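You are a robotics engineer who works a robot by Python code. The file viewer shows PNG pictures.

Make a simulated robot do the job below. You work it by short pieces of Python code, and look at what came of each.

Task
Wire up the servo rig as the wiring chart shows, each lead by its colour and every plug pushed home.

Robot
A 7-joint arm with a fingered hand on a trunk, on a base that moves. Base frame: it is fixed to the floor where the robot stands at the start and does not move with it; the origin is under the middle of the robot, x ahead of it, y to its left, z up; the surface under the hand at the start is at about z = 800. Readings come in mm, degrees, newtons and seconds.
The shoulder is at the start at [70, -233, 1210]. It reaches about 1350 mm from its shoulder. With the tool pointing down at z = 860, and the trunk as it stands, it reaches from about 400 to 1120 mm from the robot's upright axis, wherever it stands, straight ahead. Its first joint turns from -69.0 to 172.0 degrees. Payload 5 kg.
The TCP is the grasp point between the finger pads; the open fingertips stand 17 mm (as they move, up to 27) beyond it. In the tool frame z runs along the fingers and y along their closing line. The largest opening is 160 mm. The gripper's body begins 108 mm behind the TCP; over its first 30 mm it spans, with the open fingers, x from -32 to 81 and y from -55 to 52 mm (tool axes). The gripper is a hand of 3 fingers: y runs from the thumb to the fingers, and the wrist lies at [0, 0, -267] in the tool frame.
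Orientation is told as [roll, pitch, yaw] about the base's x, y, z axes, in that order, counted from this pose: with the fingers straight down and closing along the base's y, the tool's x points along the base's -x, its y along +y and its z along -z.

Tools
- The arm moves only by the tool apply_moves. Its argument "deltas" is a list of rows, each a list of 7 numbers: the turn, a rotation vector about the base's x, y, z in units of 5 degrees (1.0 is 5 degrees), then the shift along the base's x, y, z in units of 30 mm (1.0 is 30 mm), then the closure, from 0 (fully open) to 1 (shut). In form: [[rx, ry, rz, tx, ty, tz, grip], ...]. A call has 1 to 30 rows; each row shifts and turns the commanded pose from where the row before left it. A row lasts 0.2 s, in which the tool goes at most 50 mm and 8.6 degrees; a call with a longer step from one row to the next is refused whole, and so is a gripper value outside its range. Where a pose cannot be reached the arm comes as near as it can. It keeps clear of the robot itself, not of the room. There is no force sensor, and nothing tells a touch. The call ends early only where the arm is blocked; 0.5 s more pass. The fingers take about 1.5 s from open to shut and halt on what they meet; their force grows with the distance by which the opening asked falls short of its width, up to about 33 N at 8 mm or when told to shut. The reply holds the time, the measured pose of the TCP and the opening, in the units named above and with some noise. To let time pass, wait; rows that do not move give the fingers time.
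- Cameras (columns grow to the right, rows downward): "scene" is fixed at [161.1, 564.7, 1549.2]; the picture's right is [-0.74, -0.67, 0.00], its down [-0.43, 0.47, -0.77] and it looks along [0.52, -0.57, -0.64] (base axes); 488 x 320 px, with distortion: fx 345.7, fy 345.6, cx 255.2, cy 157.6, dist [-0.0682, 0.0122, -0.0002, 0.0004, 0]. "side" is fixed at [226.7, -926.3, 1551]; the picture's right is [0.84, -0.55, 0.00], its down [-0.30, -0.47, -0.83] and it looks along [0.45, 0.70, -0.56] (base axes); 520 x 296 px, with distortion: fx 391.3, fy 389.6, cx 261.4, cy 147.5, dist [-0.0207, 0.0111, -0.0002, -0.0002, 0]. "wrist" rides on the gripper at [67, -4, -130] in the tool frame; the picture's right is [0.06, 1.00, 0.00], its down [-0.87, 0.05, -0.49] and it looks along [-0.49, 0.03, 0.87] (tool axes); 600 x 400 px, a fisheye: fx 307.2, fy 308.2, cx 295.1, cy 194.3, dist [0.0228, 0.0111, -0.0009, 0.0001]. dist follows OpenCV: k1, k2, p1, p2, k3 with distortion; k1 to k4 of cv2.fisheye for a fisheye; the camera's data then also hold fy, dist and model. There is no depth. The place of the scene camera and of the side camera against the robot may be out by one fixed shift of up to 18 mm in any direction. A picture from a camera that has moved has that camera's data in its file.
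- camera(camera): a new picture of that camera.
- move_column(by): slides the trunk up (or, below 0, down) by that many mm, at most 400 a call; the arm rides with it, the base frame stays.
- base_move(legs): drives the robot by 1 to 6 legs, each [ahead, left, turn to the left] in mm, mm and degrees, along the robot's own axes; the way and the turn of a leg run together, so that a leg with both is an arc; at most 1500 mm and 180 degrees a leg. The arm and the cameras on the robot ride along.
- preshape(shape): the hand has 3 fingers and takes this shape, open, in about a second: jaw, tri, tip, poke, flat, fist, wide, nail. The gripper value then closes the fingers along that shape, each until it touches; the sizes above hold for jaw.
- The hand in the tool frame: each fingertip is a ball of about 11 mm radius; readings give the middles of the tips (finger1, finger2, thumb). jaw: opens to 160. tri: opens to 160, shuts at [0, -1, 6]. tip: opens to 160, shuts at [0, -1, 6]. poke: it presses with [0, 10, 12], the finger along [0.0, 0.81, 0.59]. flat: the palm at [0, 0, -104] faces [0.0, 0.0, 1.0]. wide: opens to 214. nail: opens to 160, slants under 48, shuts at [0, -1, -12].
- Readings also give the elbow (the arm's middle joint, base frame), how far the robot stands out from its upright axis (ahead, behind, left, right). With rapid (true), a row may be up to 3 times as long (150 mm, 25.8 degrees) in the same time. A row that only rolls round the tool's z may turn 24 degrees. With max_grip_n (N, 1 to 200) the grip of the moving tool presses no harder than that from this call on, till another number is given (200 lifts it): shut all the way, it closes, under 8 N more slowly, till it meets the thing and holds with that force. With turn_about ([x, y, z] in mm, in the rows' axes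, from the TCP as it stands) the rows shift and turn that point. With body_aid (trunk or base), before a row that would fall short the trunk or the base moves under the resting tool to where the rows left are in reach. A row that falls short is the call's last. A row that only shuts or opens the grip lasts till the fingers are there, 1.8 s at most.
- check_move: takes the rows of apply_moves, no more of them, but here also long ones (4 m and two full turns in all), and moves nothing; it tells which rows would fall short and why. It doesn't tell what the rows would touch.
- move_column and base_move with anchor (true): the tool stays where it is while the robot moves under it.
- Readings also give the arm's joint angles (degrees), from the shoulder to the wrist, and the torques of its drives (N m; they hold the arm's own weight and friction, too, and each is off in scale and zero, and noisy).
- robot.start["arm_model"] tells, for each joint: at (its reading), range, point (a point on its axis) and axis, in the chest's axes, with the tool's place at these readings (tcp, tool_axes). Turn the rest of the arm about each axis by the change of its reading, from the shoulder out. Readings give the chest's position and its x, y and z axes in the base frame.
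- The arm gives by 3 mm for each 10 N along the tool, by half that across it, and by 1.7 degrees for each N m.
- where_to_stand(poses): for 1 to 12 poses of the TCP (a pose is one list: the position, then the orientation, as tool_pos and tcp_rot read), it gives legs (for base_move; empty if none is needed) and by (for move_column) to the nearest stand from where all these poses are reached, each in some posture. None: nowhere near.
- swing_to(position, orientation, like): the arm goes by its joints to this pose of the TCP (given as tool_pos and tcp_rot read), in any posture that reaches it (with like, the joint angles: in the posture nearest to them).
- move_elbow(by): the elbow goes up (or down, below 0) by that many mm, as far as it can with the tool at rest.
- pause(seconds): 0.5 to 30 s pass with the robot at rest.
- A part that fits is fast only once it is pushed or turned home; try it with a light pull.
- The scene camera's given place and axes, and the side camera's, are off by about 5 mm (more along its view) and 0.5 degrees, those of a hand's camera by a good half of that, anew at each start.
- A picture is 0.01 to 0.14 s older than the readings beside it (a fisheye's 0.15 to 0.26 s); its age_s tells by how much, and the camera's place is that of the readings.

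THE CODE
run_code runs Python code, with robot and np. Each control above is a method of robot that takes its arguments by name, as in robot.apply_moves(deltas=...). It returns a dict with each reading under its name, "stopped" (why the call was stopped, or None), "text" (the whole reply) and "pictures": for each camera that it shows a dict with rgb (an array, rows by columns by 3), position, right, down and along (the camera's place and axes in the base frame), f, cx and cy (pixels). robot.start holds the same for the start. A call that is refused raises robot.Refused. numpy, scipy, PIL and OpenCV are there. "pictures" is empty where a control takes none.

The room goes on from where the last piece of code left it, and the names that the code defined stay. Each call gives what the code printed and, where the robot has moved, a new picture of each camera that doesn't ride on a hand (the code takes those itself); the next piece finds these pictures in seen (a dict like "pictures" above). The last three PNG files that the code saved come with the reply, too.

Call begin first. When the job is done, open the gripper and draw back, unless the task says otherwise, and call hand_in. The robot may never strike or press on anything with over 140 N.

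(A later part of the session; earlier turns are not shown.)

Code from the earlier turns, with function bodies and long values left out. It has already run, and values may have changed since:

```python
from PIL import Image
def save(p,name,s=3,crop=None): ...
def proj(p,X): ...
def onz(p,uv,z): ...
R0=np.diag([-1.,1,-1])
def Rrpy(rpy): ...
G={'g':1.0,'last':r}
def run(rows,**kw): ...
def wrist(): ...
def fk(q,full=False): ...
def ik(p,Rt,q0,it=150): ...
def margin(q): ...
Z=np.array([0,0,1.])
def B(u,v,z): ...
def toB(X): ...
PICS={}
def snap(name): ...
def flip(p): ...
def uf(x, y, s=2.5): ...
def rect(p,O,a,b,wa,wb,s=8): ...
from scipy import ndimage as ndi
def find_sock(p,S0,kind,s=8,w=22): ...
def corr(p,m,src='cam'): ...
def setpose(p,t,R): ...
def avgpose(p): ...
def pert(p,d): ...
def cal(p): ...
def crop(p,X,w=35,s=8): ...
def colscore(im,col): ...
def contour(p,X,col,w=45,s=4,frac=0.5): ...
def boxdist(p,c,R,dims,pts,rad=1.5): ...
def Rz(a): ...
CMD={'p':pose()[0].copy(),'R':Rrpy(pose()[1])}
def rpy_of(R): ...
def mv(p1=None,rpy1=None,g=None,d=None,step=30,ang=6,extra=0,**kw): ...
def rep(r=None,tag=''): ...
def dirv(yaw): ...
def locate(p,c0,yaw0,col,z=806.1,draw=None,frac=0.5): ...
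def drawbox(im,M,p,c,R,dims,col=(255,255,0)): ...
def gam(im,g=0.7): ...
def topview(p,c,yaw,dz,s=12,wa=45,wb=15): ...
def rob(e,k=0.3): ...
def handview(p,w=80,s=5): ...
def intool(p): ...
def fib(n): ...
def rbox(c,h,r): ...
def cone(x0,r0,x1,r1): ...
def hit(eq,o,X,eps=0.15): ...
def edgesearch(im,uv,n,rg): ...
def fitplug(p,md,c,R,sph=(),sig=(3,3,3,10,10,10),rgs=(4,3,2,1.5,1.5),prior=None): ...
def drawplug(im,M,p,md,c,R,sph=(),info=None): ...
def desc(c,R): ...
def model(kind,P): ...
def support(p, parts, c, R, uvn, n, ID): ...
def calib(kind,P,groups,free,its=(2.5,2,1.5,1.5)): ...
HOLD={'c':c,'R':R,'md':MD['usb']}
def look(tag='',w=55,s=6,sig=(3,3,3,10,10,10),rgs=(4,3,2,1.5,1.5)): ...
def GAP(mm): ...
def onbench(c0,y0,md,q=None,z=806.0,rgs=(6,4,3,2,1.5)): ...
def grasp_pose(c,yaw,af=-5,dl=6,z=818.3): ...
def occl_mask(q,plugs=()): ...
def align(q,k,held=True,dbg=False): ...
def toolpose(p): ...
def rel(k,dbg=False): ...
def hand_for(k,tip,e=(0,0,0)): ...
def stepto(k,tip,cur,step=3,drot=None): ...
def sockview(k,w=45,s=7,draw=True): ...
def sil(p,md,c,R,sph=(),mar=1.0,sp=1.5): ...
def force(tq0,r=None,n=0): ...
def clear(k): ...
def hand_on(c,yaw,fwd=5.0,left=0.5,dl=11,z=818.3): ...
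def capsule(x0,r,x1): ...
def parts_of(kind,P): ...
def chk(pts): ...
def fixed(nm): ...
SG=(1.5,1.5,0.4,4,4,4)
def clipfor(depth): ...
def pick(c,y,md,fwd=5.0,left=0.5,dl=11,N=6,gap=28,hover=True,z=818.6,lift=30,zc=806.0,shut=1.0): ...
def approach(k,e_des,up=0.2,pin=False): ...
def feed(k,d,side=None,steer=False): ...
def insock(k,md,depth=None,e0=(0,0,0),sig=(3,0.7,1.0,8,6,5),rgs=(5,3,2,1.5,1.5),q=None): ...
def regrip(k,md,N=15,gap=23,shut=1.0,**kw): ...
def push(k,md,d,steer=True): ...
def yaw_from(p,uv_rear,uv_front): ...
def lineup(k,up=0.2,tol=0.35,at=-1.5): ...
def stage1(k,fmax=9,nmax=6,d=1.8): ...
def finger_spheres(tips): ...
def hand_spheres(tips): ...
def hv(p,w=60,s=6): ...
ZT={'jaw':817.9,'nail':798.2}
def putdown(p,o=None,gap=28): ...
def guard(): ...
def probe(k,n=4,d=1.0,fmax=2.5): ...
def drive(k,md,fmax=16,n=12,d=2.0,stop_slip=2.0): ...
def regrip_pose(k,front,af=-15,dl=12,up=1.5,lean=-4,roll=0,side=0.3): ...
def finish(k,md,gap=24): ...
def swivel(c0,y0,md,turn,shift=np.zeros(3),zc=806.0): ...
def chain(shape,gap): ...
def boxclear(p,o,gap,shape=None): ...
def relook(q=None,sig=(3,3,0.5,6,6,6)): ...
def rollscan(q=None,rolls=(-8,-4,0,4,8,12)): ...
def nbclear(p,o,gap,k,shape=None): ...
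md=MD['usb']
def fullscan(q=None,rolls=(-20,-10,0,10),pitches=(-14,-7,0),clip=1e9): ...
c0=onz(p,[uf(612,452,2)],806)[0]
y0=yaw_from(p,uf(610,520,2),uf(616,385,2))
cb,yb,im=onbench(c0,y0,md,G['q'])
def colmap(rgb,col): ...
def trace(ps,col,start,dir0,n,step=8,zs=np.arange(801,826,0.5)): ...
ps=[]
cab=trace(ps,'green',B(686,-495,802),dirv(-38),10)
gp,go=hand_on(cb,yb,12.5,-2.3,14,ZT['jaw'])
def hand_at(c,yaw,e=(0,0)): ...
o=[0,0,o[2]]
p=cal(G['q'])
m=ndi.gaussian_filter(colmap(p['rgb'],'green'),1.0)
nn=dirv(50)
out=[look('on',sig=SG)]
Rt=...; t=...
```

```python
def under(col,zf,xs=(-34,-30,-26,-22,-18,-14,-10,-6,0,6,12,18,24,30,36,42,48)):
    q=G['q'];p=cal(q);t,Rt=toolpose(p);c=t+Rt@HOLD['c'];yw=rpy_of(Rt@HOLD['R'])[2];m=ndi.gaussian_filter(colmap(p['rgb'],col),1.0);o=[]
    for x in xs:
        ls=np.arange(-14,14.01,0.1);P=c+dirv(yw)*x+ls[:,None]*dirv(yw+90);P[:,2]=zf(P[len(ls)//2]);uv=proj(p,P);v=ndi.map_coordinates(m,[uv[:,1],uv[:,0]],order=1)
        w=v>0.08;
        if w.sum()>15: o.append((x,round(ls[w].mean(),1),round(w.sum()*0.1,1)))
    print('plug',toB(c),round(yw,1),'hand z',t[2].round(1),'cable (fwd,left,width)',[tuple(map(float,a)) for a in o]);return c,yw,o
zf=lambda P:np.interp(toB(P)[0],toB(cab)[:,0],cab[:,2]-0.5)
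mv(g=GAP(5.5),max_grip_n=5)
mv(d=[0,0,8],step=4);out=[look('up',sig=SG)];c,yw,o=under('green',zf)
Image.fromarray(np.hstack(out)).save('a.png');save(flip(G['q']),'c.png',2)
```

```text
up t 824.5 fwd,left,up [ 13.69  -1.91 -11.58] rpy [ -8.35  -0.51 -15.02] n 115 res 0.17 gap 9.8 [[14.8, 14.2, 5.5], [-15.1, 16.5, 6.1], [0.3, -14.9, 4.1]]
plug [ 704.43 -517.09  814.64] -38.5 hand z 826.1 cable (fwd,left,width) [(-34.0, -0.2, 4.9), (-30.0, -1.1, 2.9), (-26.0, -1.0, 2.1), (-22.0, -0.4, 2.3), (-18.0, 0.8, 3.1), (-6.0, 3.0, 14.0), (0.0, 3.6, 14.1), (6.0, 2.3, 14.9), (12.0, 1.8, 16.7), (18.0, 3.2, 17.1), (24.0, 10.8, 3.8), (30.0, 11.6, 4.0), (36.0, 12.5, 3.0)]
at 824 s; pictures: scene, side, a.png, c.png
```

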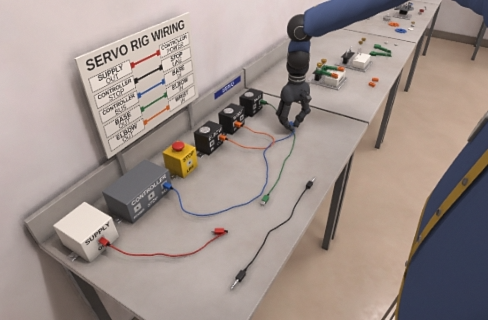

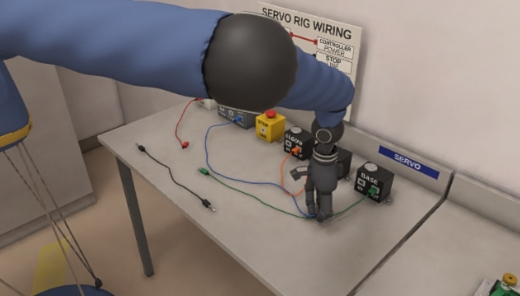

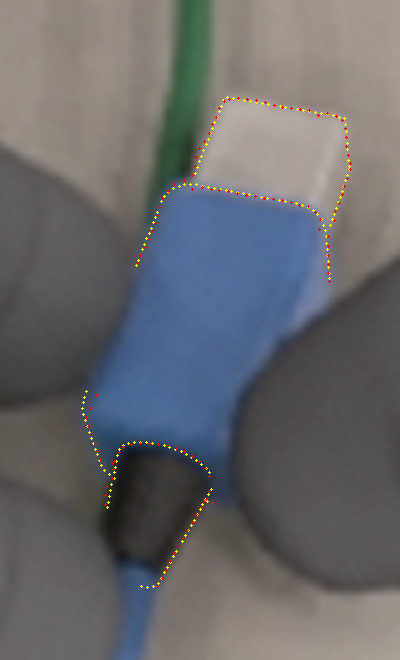

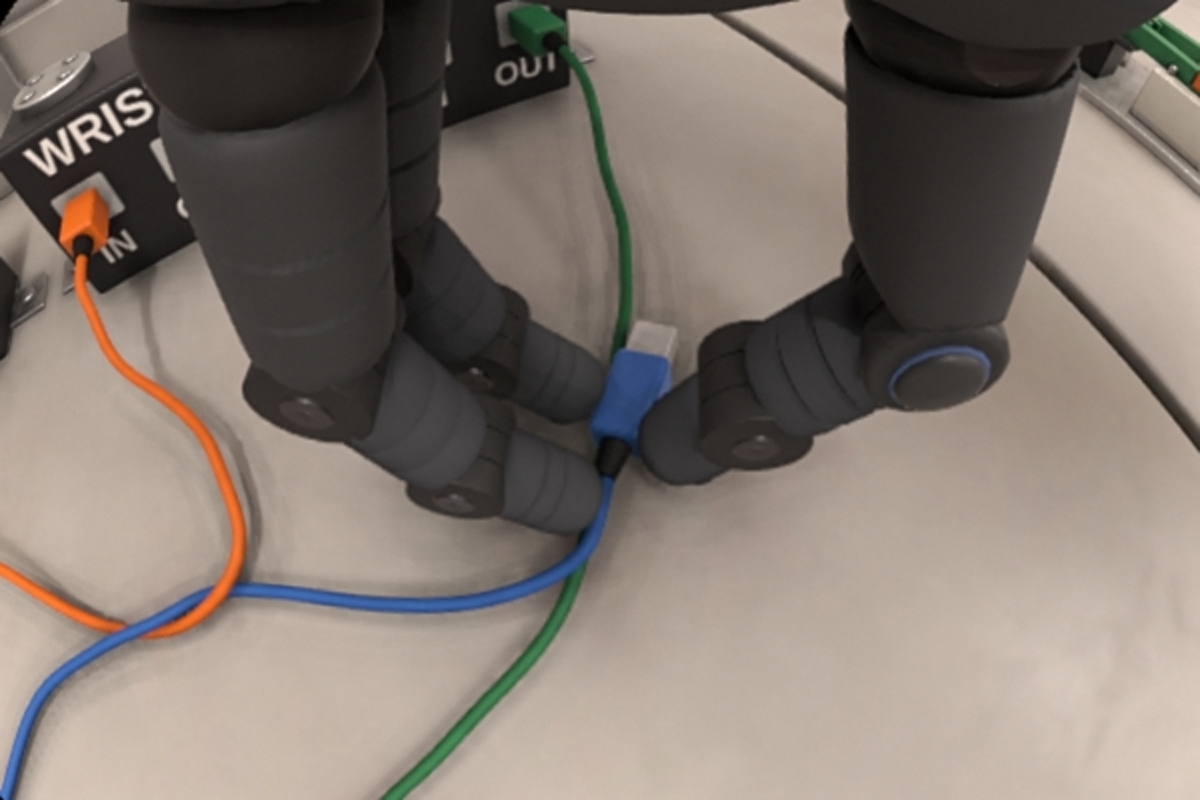

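```python
def colmap(rgb,col):
    a=rgb.astype(np.float32)+5;r,g,b=a[...,0],a[...,1],a[...,2]
    return {'green':(g-np.maximum(r,b))/(g+r)*1.5,'blue':(b-r)/(b+r),'orange':(r-b)/(r+b)-0.12,'red':(r-g)/(r+g)-0.06}[col]
c,yw,o=under('green',zf,xs=range(-70,60,6))
def moveplug(dc,dyaw,step=6):
    t,Rt=toolpose(cal(G['q']));c=t+Rt@HOLD['c'];d=np.array(dc)+(Rz(dyaw)@(t-c)+c-t)
    return mv(CMD['p']+d,rpy_of(Rz(dyaw)@CMD['R']),step=step,ang=4)
moveplug(dirv(yw)*6+dirv(yw+90)*6.5+[0,0,0.5],9)
out=[look('up',sig=SG)];c,yw,o=under('green',zf,xs=range(-70,60,6))
Image.fromarray(np.hstack(out)).save('a.png');save(flip(G['q']),'c.png',2)
```

```text
plug [ 704.43 -517.09  814.64] -38.5 hand z 826.1 cable (fwd,left,width) [(-70.0, 3.5, 4.6), (-64.0, 1.7, 4.5), (-58.0, 0.4, 4.3), (-52.0, -0.2, 4.2), (-46.0, -1.1, 2.6), (20.0, 10.9, 2.6), (26.0, 11.0, 4.2), (32.0, 11.9, 4.3), (38.0, 12.8, 2.5)]
up t 826.2 fwd,left,up [ 13.78  -1.96 -11.8 ] rpy [-10.53  -0.94 -15.06] n 116 res 0.15 gap 9.8 [[14.8, 14.2, 5.5], [-15.1, 16.5, 6.1], [0.3, -14.9, 4.1]]
plug [ 712.4  -517.83  815.15] -29.6 hand z 826.9 cable (fwd,left,width) [(-70.0, 7.0, 4.7), (-64.0, 4.6, 4.5), (-58.0, 2.9, 4.4), (-52.0, 1.9, 4.4), (-46.0, 0.2, 2.0), (32.0, 1.9, 4.5), (38.0, 3.1, 4.4), (44.0, 4.4, 4.3), (50.0, 5.7, 4.4), (56.0, 7.3, 4.5)]
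at 827 s; pictures: scene, side, a.png, c.png
```

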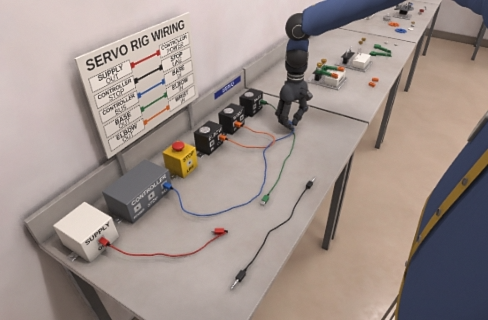

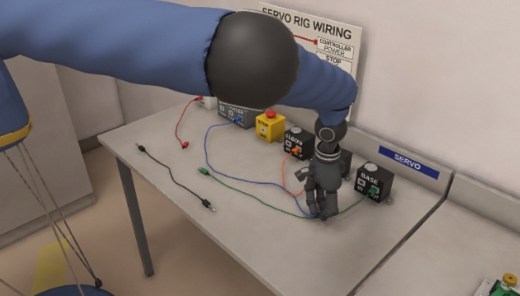

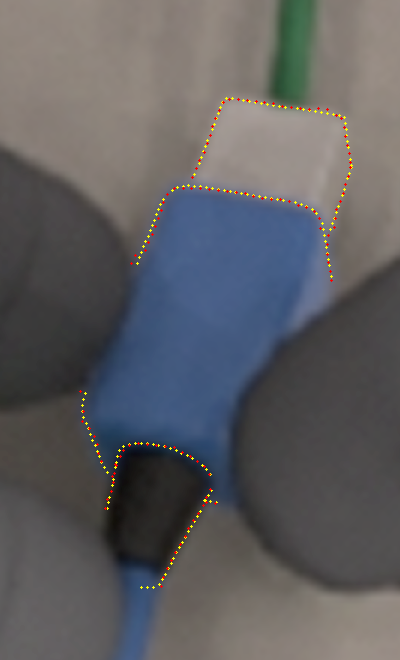

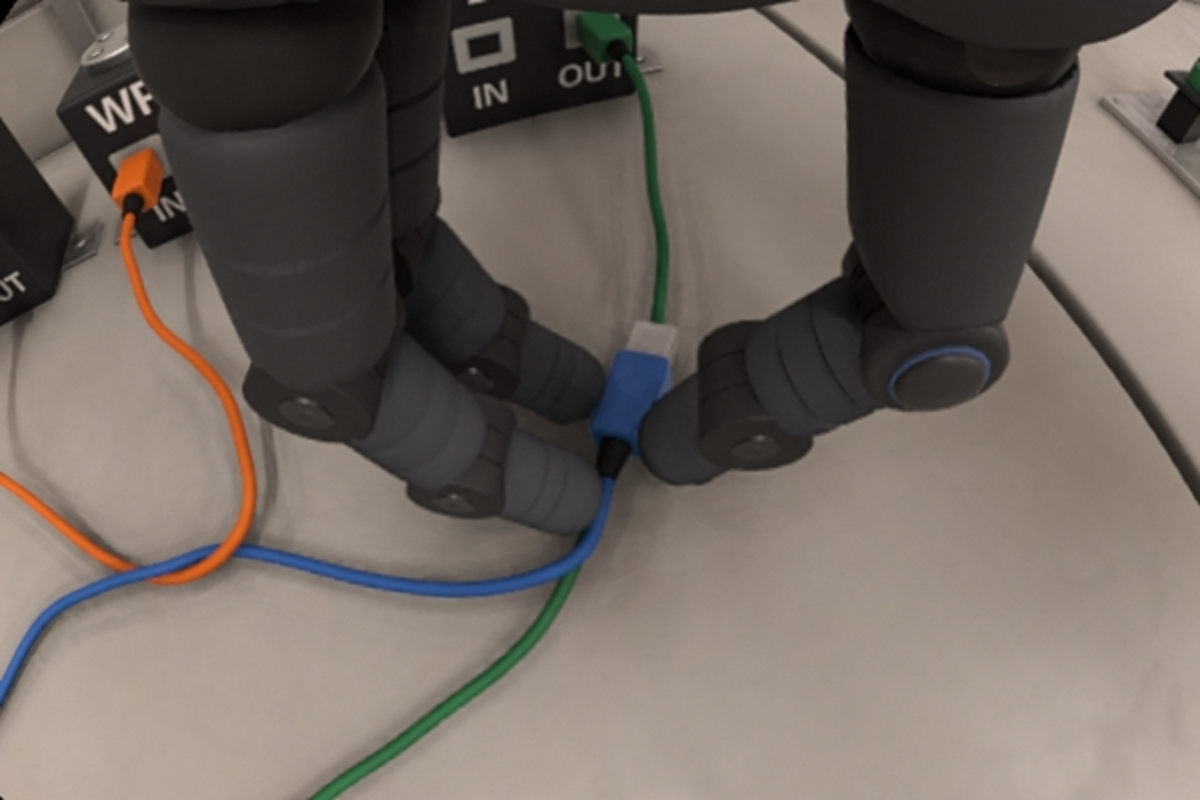

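```python
zf2=lambda P:min(zf(P),802+max(0,(toB(P)[0]-722)*0.3))
mv(d=-dirv(yw+90)*1.6+[0,0,-4.2],step=3);out=[look('on',sig=SG)];c,yw,o=under('green',zf2,xs=(-58,-52,32,38,44))
mv(g=GAP(5.5),max_grip_n=2.5);out.append(look('eased',sig=(1.5,1.5,1,6,6,6)));c,yw,o=under('green',zf2,xs=(-58,-52,32,38,44))
Image.fromarray(np.hstack(out)).save('a.png')
```

```text
on t 832.8 fwd,left,up [ 13.57  -1.8  -12.02] rpy [ -9.97  -0.19 -14.86] n 114 res 0.12 gap 9.7 [[14.8, 14.2, 5.5], [-15.1, 16.5, 6.1], [0.3, -14.9, 4.1]]
plug [ 711.42 -518.31  811.19] -29.4 hand z 823.2 cable (fwd,left,width) [(-58.0, 6.5, 4.5), (-52.0, 4.9, 3.9), (32.0, 3.8, 3.9), (38.0, 4.8, 4.5), (44.0, 6.1, 4.4)]
eased t 834.0 fwd,left,up [ 13.64  -1.75 -12.6 ] rpy [ -6.34  -0.54 -14.41] n 108 res 0.15 gap 8.6 [[14.6, 14.5, 5.2], [-15.3, 15.8, 7.3], [0.7, -15.9, 4.4]]
plug [ 711.56 -518.37  810.76] -29.0 hand z 823.3 cable (fwd,left,width) [(-58.0, 6.8, 4.5), (-52.0, 5.3, 4.4), (32.0, 3.9, 4.2), (38.0, 4.9, 4.5), (44.0, 6.1, 4.4)]
at 835 s; pictures: scene, side, a.png
```

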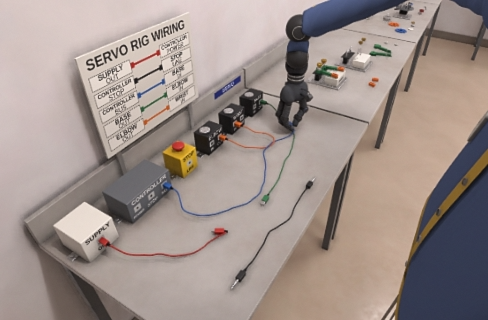

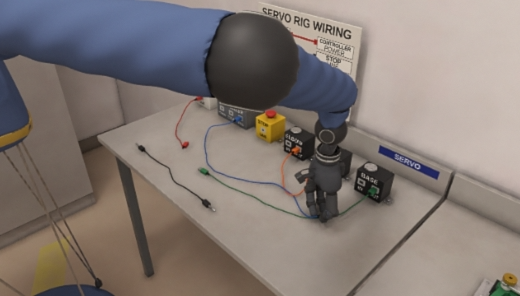

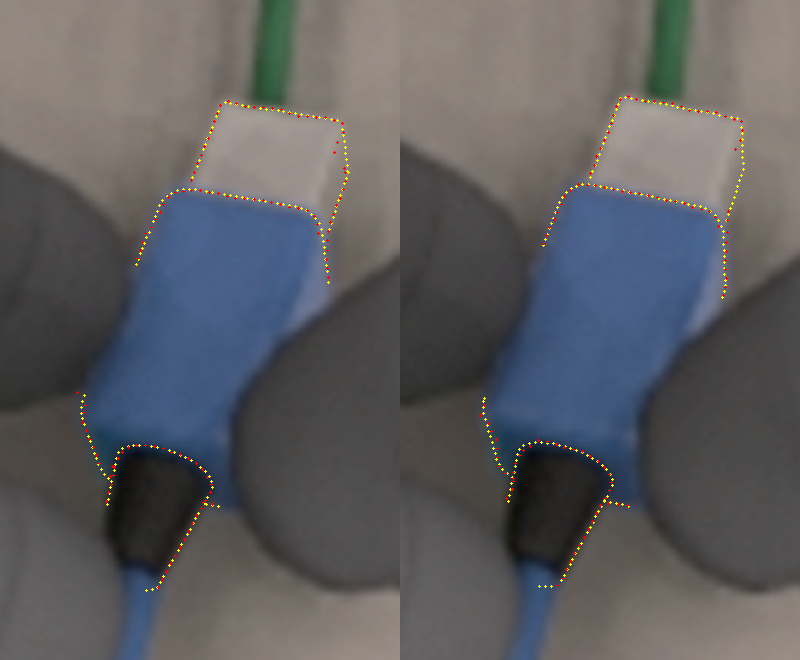

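```python
out=[]
for dz in (-1.6,-1.5,-1.4):
    mv(d=[0,0,dz],step=2);out.append(look('slide',sig=(1.5,1.5,2,6,6,6)));c,yw,o=under('green',zf2,xs=(-58,-52,32,38,44))
Image.fromarray(np.hstack(out)).save('a.png');save(flip(G['q']),'c.png',2)
```

```text
slide t 840.3 fwd,left,up [ 14.09  -1.8  -12.58] rpy [ -5.8   -3.12 -14.72] n 111 res 0.16 gap 8.6 [[14.6, 14.5, 5.2], [-14.8, 16.6, 6.5], [0.7, -15.9, 4.4]]
plug [ 712.71 -518.27  809.44] -29.2 hand z 822.0 cable (fwd,left,width) [(-58.0, 5.6, 4.5), (-52.0, 4.1, 4.2), (32.0, 4.9, 4.3), (38.0, 6.0, 4.5), (44.0, 7.2, 4.4)]
slide t 841.5 fwd,left,up [ 14.9   -1.79 -10.34] rpy [ -3.29 -13.19 -11.97] n 121 res 0.19 gap 7.9 [[15.5, 14.6, 6.1], [-15.0, 15.0, 6.1], [0.5, -14.8, 4.9]]
plug [ 712.41 -518.42  808.9 ] -26.6 hand z 819.2 cable (fwd,left,width) [(-58.0, 7.8, 4.5), (-52.0, 6.0, 4.2), (38.0, 1.6, 4.7), (44.0, 2.6, 4.5)]
slide t 842.5 fwd,left,up [ 15.08  -1.93 -10.3 ] rpy [ -3.7  -14.04 -12.12] n 120 res 0.2 gap 8.0 [[15.5, 14.6, 6.1], [-15.0, 15.0, 6.1], [0.5, -14.8, 4.9]]
plug [ 713.07 -518.38  807.76] -26.7 hand z 818.0 cable (fwd,left,width) [(-58.0, 7.3, 4.5), (-52.0, 5.4, 3.7), (32.0, 1.0, 3.4), (38.0, 1.8, 4.5), (44.0, 2.8, 4.4)]
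at 842 s; pictures: scene, side, a.png, c.png
```

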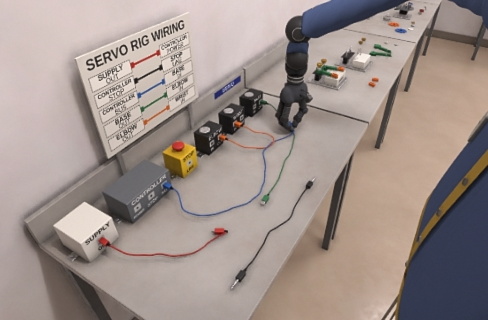

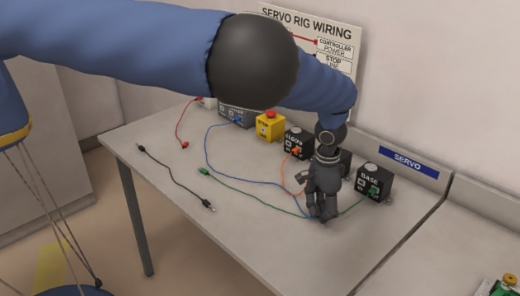

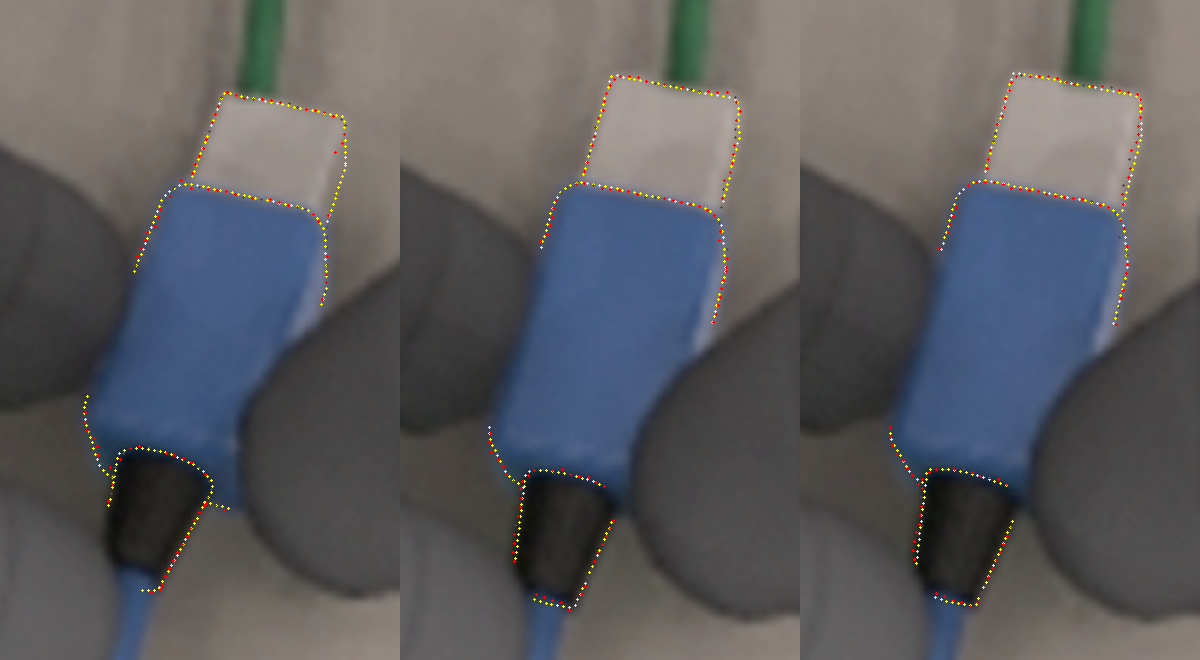

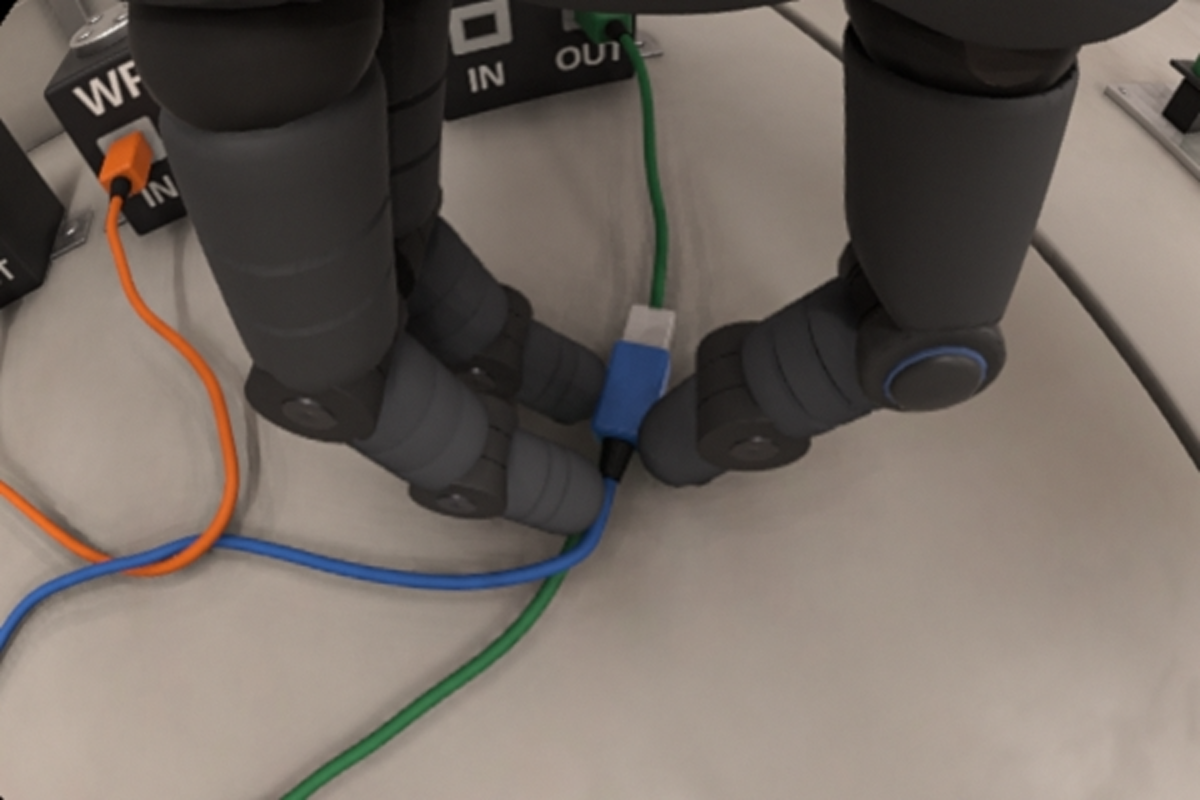

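```python
mv(g=GAP(14),max_grip_n=5);mv(d=dirv(yw)*1.5+[0,0,0.5]);q=snap('t');G['q']=q
res,ims=fullscan(q,rolls=(-20,0,20),pitches=(0,7,14));HOLD['c'],HOLD['R']=res[0][1],res[0][2]
c,yw,o=under('green',zf2,xs=(-58,-52,-22,-16,26,32,38,44));print(G['last']['finger_gap'],q['tips'])
im,M=hv(G['q'],55,6);ims.append(np.ascontiguousarray(gam(im)[::-1,::-1][:,130:-130]))
Image.fromarray(np.hstack(ims)).save('a.png');save(flip(G['q']),'c.png',2)
```

```text
0.65 fwd,left,up [15.   -4.82 -9.52] rpy [  7.22  -7.13 -17.96] 148 0.23
0.649 fwd,left,up [14.85 -4.66 -9.29] rpy [ 12.65  -6.88 -17.47] 149 0.22
0.442 fwd,left,up [15.23 -4.3  -9.49] rpy [  1.56  -7.75 -16.11] 111 0.23
plug [ 712.2  -520.69  808.36] -32.5 hand z 817.8 cable (fwd,left,width) [(-58.0, 3.4, 4.3), (-52.0, 2.6, 4.4), (32.0, 6.0, 3.3), (38.0, 7.4, 4.5), (44.0, 9.1, 4.3)]
15.0 [[ 14.5  18.1   6.6]
 [-15.7  16.5   6.2]
 [  0.3 -18.9   4.8]]
at 845 s; pictures: scene, side, a.png, c.png
```

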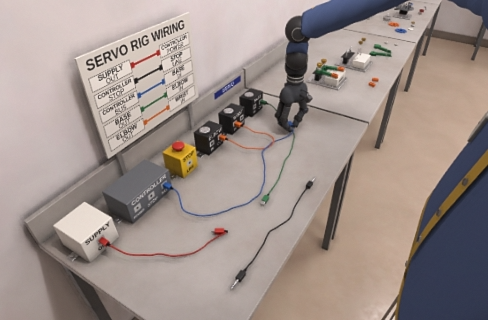

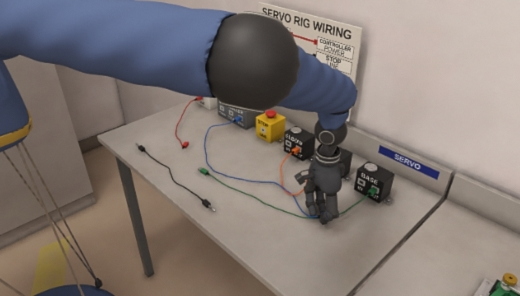

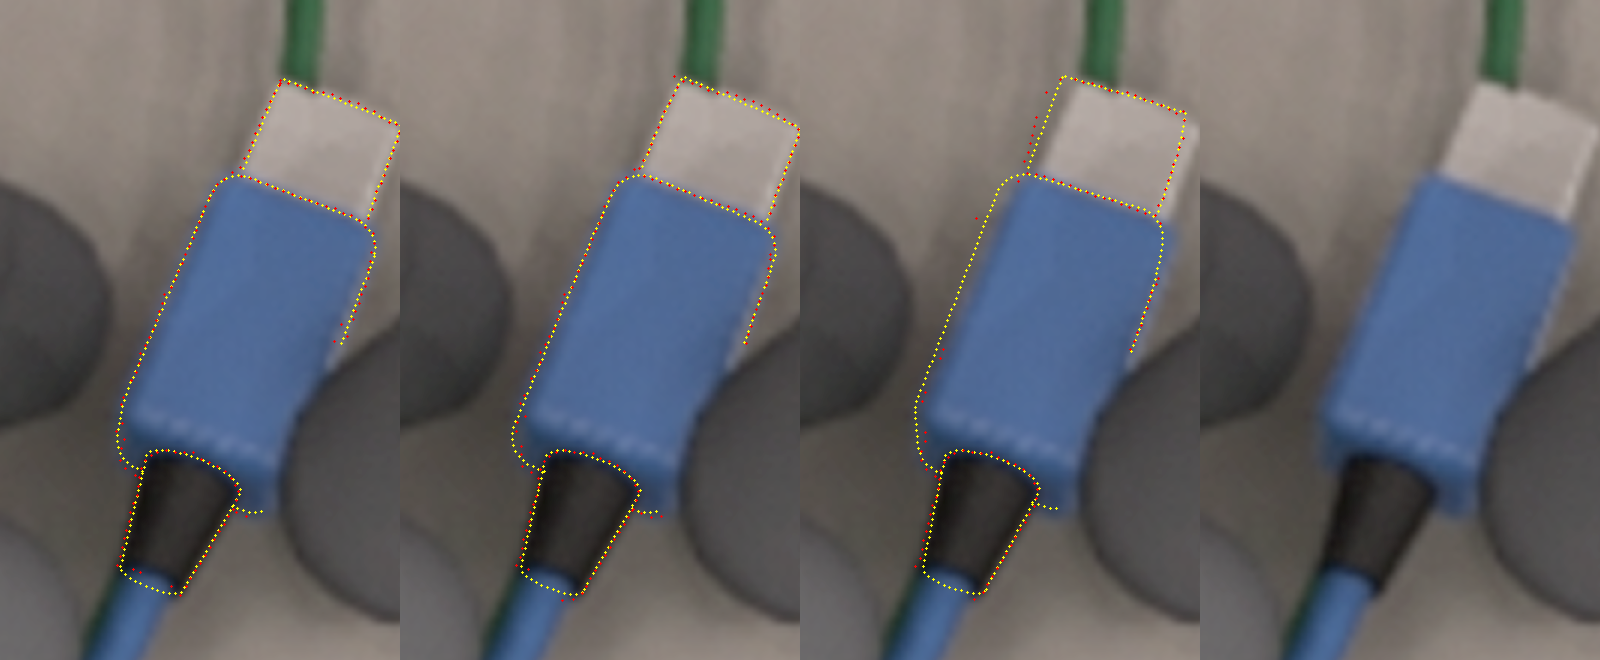

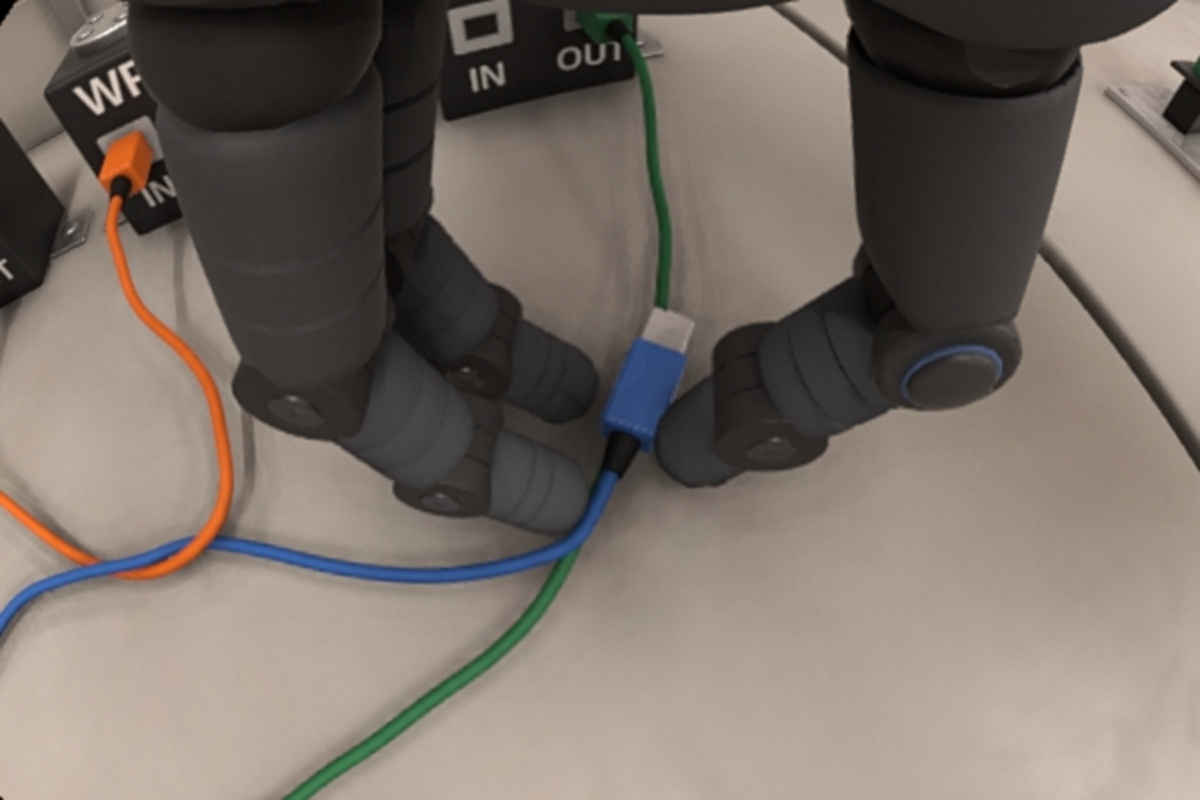

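```python
hy=rpy_of(CMD['R'])[2]
mv(d=[0,0,1.0]);mv(d=dirv(hy)*2.5-dirv(hy+90)*2.0);mv(d=[0,0,-0.6])
HOLD['c']=HOLD['c']+R0@np.array([-2.5,2,0])
G['q']=snap('t');res,ims=fullscan(rolls=(-5,0,5),pitches=(0,4));HOLD['c'],HOLD['R']=res[0][1],res[0][2];out=ims[:1]
print(toolpose(cal(G['q']))[0][2])
mv(g=GAP(5),max_grip_n=8);G['q']=snap('t');res,ims=fullscan(rolls=(-12,-6,0),pitches=(0,5));HOLD['c'],HOLD['R']=res[0][1],res[0][2];out+=ims[:1]
mv(d=[0,0,9],step=4);out.append(look('up',sig=(2,2,0.7,8,8,8)))
robot.pause(seconds=2);out.append(look('up',sig=(2,2,0.7,8,8,8)))
Image.fromarray(np.hstack(out)).save('a.png');save(flip(G['q']),'c.png',2)
```

```text
0.696 fwd,left,up [14.18 -4.68 -9.5 ] rpy [  1.5   -5.94 -18.1 ] 142 0.18
0.695 fwd,left,up [14.22 -4.69 -9.56] rpy [  1.5   -5.95 -18.09] 142 0.19
0.69 fwd,left,up [14.2  -4.69 -9.53] rpy [  1.8   -5.91 -18.09] 142 0.2
819.1374181246958
0.405 fwd,left,up [15.22 -4.73 -8.79] rpy [-12.59  -4.73 -19.92] 61 0.19
0.404 fwd,left,up [15.26 -4.73 -8.84] rpy [-12.9   -4.73 -19.91] 57 0.19
0.389 fwd,left,up [15.2  -4.76 -8.8 ] rpy [-10.26  -4.62 -20.01] 61 0.21
up t 852.7 fwd,left,up [14.72 -4.71 -8.03] rpy [-12.65  -0.69 -19.34] n 68 res 0.26 gap 7.3 [[14.4, 11.8, 4.7], [-14.6, 13.2, 6.2], [-0.4, -13.0, 3.4]]
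up t 856.6 fwd,left,up [14.12 -4.7  -7.52] rpy [-13.82  -0.08 -18.78] n 67 res 0.16 gap 7.3 [[14.4, 11.8, 4.7], [-14.6, 13.2, 6.2], [-0.4, -13.0, 3.4]]
at 857 s; pictures: scene, side, a.png, c.png
```

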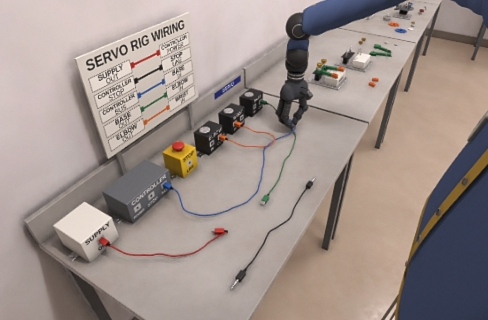

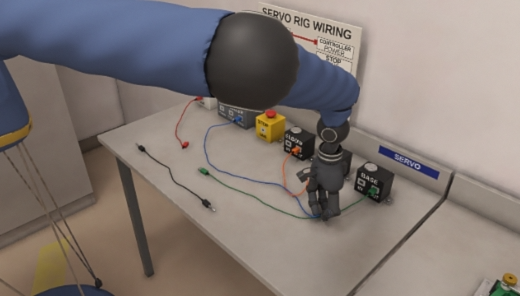

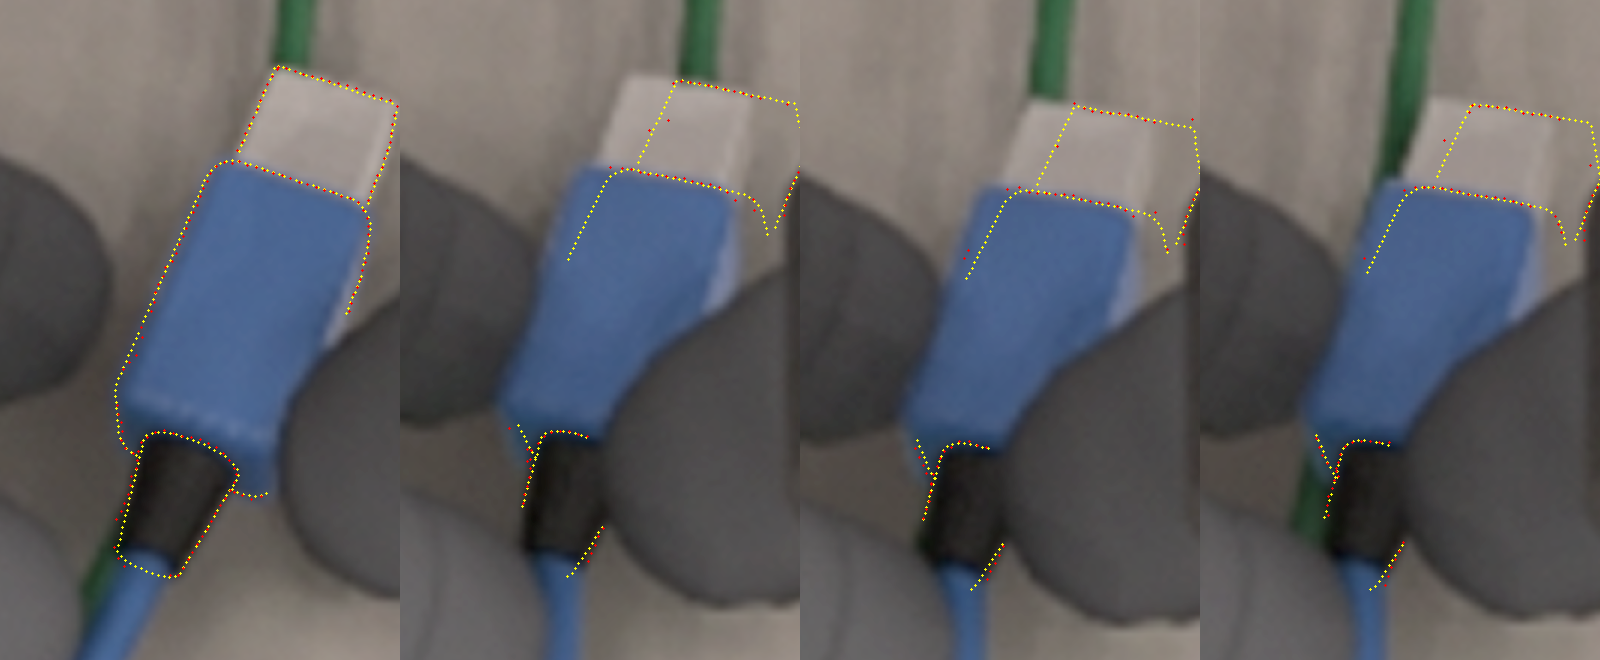

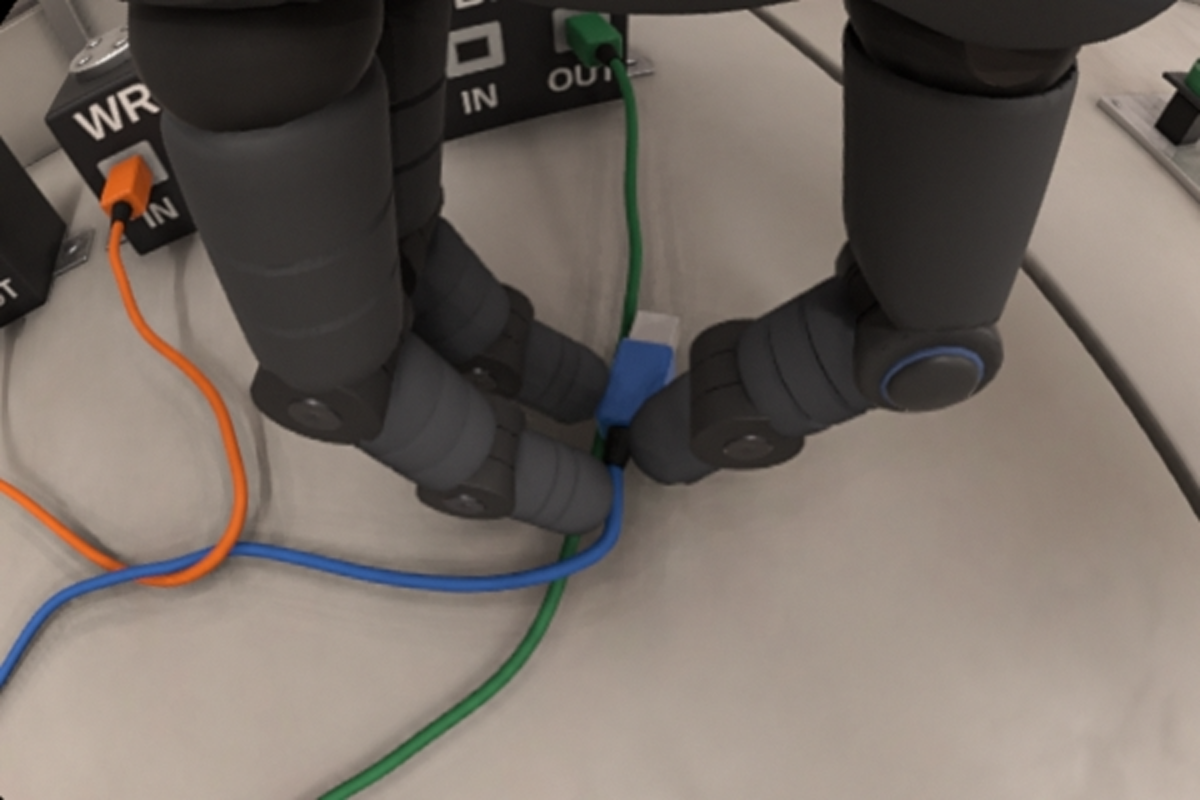

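```python
mv(d=[0,0,6],step=6)
mv(B(757,-492,832),[0,0,-22],step=15);mv(B(757,-492,819.5),step=5)
mv(g=GAP(26));mv(d=[0,0,25],step=8)
q=snap('t');G['q']=q;p=cal(q)
def findplug(q,col,near,rad=45,md=None):
    p=cal(q);g=np.arange(-rad,rad+.1,0.5);X,Y=np.meshgrid(g,g);P=np.r_[near[:2],809]+X[...,None]*[1,0,0]+Y[...,None]*[0,1,0]
    uv=proj(p,P.reshape(-1,3));m=ndi.map_coordinates(ndi.gaussian_filter(colmap(p['rgb'],col),0.7),[uv[:,1],uv[:,0]],order=1).reshape(X.shape)>0.1
    d=ndi.distance_transform_edt(m)*0.5;core=d>4.5;l,n=ndi.label(core);core=l==l.ravel()[d.argmax()];c=P[core].mean(0);c[2]=806
    r=np.hypot(P[...,0]-c[0],P[...,1]-c[1]);cb_=P[m&(r>24)&(r<30)].mean(0);y=np.degrees(np.arctan2(*(c-cb_)[1::-1]));print('found',toB(c),round(y,1));return c,y
c0,y0=findplug(q,'blue',B(765,-503,806))
c,y,im=onbench(c0,y0,md,q);Image.fromarray(im).save('a.png');save(flip(q),'c.png',2)
```

```text
found [ 769.23 -503.14  806.  ] -29.8
bench plug [ 769.02 -503.07  805.98] [  0.31   0.24 -30.46] n 147 res 0.19
at 868 s; pictures: scene, side, a.png, c.png
```

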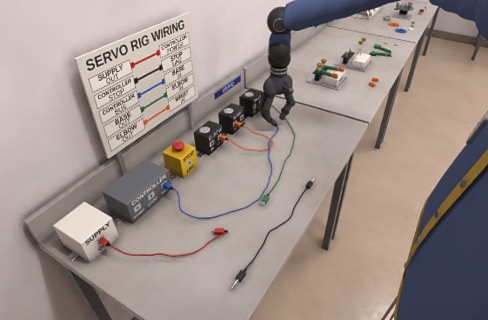

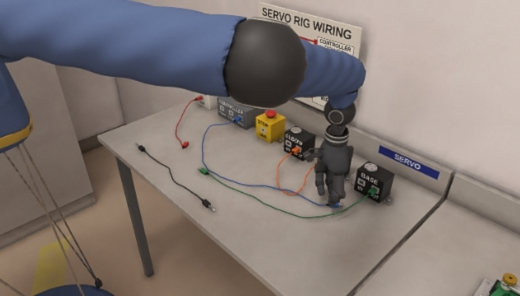

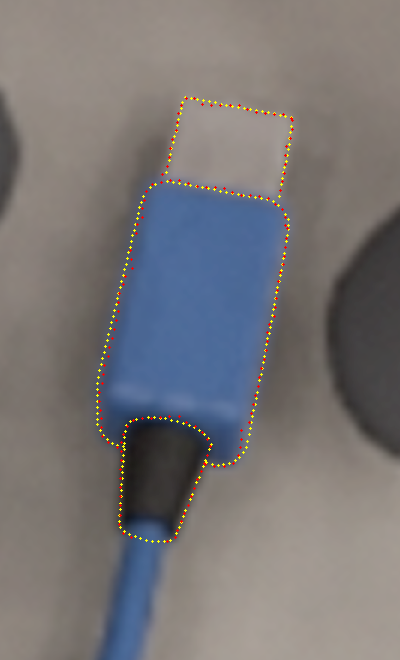

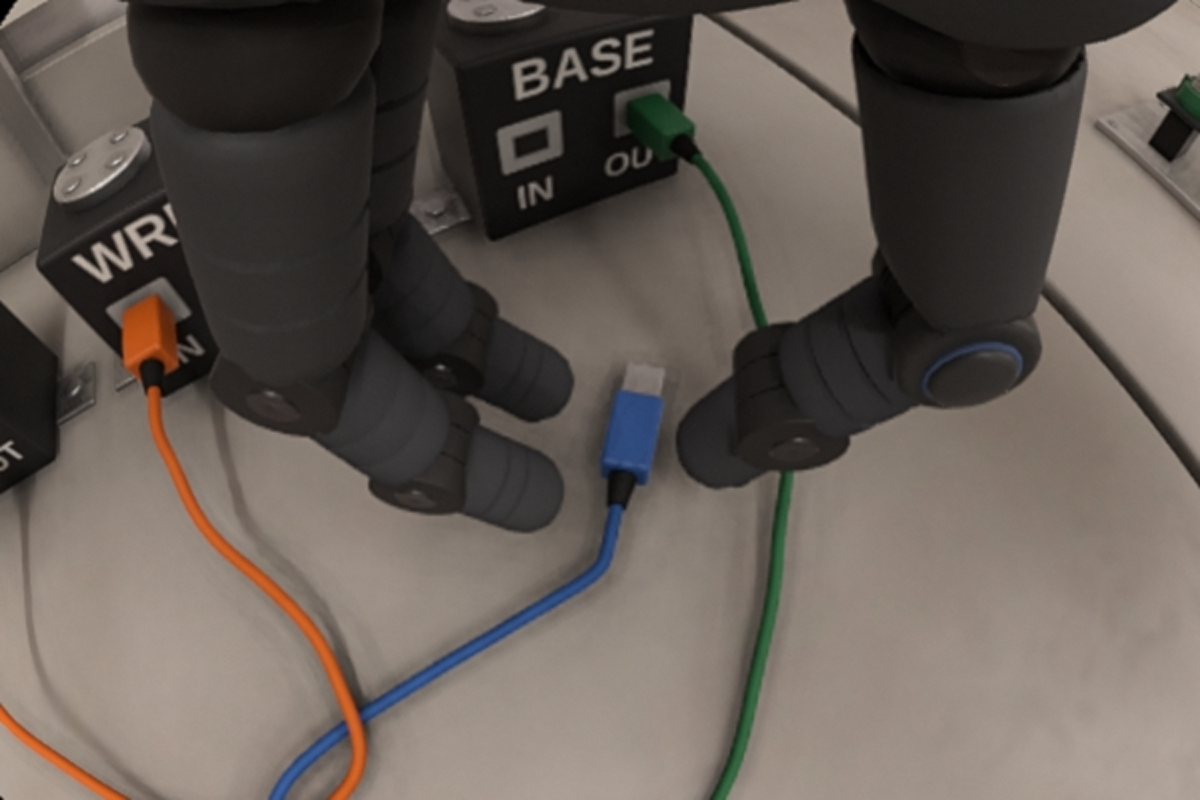

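```python
out=pick(c,y,md,fwd=11.3,left=-1.5,dl=15,N=8,z=817.2,gap=24,lift=0,shut=GAP(5.5))
mv(d=[0,0,7],step=4);out.append(look('up',sig=(2,2,0.7,8,8,8)))
robot.pause(seconds=3);out.append(look('up',sig=(2,2,0.7,8,8,8)))
Image.fromarray(np.hstack(out)).save('a.png')
```

```text
bench plug [ 768.73 -503.31  805.91] [  0.55   0.47 -30.36] n 151 res 0.22
bench plug [ 768.97 -503.69  805.98] [  0.3   -0.16 -30.36] n 164 res 0.16
bench plug [ 769.11 -503.86  806.01] [  0.28  -0.18 -30.37] n 160 res 0.2
before closing fwd,left,up [ 12.02  -1.71 -13.17] rpy [  0.3    0.09 -15.02] z 819.2
closed t 873.8 fwd,left,up [ 12.62  -1.03 -12.93] rpy [ -1.93  -0.24 -10.82] n 113 res 0.21 gap 9.3 [[15.3, 12.7, 6.3], [-15.7, 15.5, 5.6], [-0.3, -16.4, 3.7]]
up t 875.4 fwd,left,up [ 12.22  -1.07 -12.5 ] rpy [ -5.87  -0.37 -11.45] n 103 res 0.17 gap 9.1 [[15.3, 12.7, 6.3], [-15.7, 15.5, 5.6], [-0.7, -14.6, 4.4]]
up t 878.9 fwd,left,up [ 12.05  -1.02 -12.24] rpy [ -4.22   0.01 -11.28] n 106 res 0.2 gap 9.1 [[15.3, 12.7, 6.3], [-15.7, 15.5, 5.6], [-0.7, -14.6, 4.4]]
at 879 s; pictures: scene, side, a.png
```

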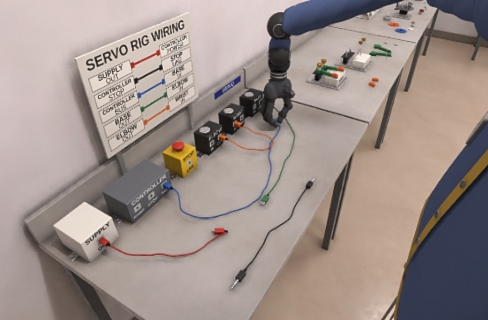

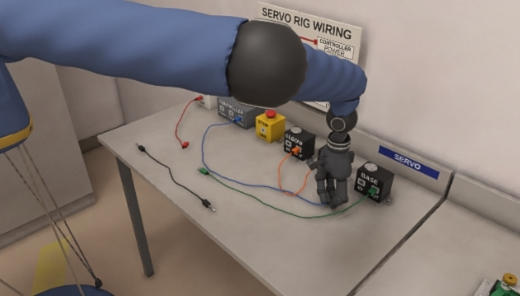

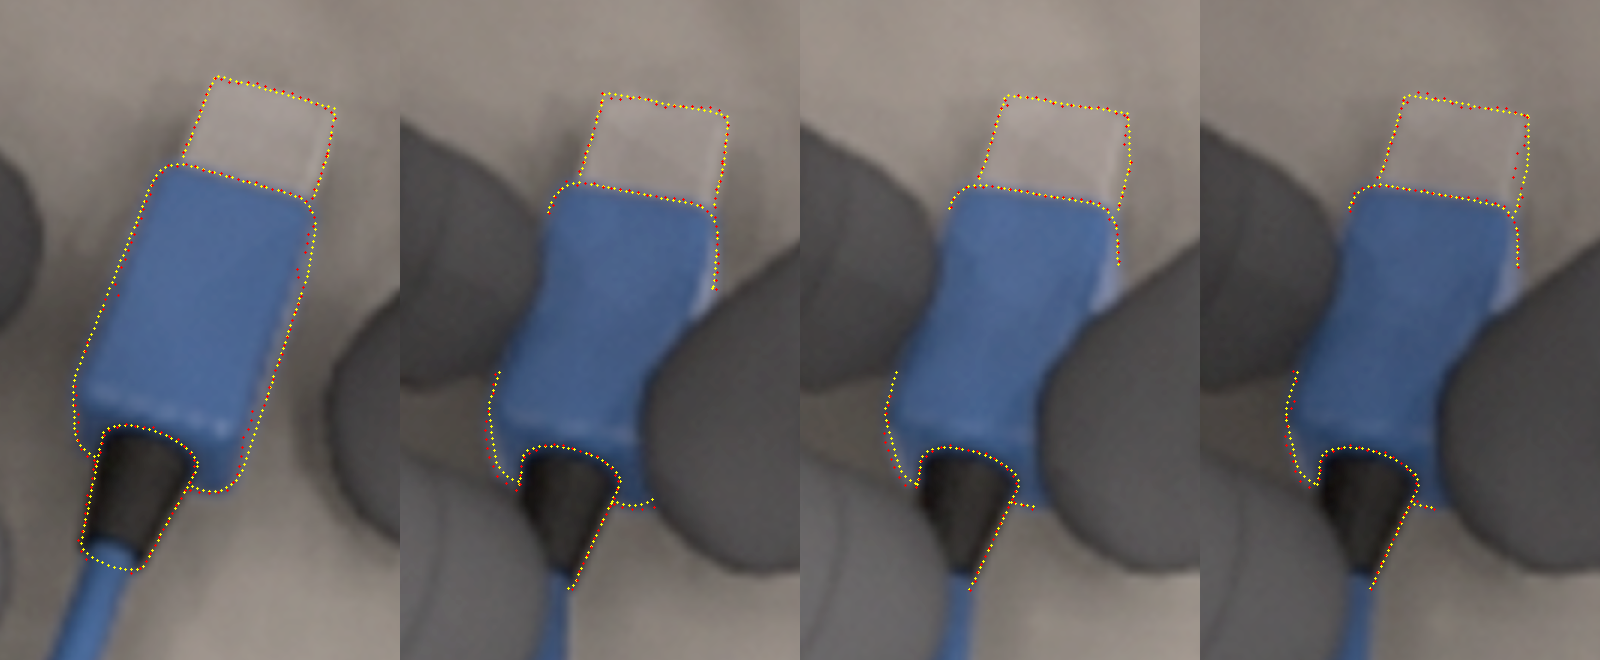

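```python
HOLD['gap0']=G['last']['finger_gap']
z=CMD['p'][2]
mv(B(778,-508,z+12),[0,0,15],step=8,ang=6);out=[look(sig=SG)];guard()
t,o=hand_for('bin',[-35,0,1],[-1,-1.5,0]);print(toB(t),o)
mv(t,o,step=10,ang=5);out.append(look(sig=SG));guard()
Image.fromarray(np.hstack(out)).save('a.png');save(flip(G['q']),'c.png',2)
for dep in (0,4.5,7):
    t,o=hand_for('bin',[dep,0,0],[-1,-1.5,0]);print(dep,toB(t),o,boxclear(t,o,9),nbclear(t,o,9,'bout'))
```

```text
t 881.3 fwd,left,up [ 12.25  -1.14 -12.46] rpy [ -7.3   -0.48 -11.5 ] n 107 res 0.16 gap 9.1 [[15.3, 12.7, 6.3], [-15.7, 15.5, 5.6], [-0.7, -14.6, 4.4]]
[ 799.22 -524.36  853.89] [ 5.97 -2.25 22.61]
 t 883.1 fwd,left,up [ 12.3   -1.18 -12.54] rpy [ -8.59  -1.3  -11.76] n 109 res 0.15 gap 9.1 [[15.3, 12.7, 6.3], [-15.7, 15.5, 5.6], [-0.7, -14.6, 4.4]]
0 [ 834.35 -524.78  853.07] [ 7.39 -1.75 22.96] 11.7 (np.float64(3.3), np.float64(7.1))
4.5 [ 838.85 -524.79  853.07] [ 7.39 -1.75 22.96] 7.4 (np.float64(2.0), np.float64(6.4))
7 [ 841.35 -524.8   853.07] [ 7.39 -1.75 22.96] 5.1 (np.float64(1.7), np.float64(6.4))
at 883 s; pictures: scene, side, a.png, c.png
```

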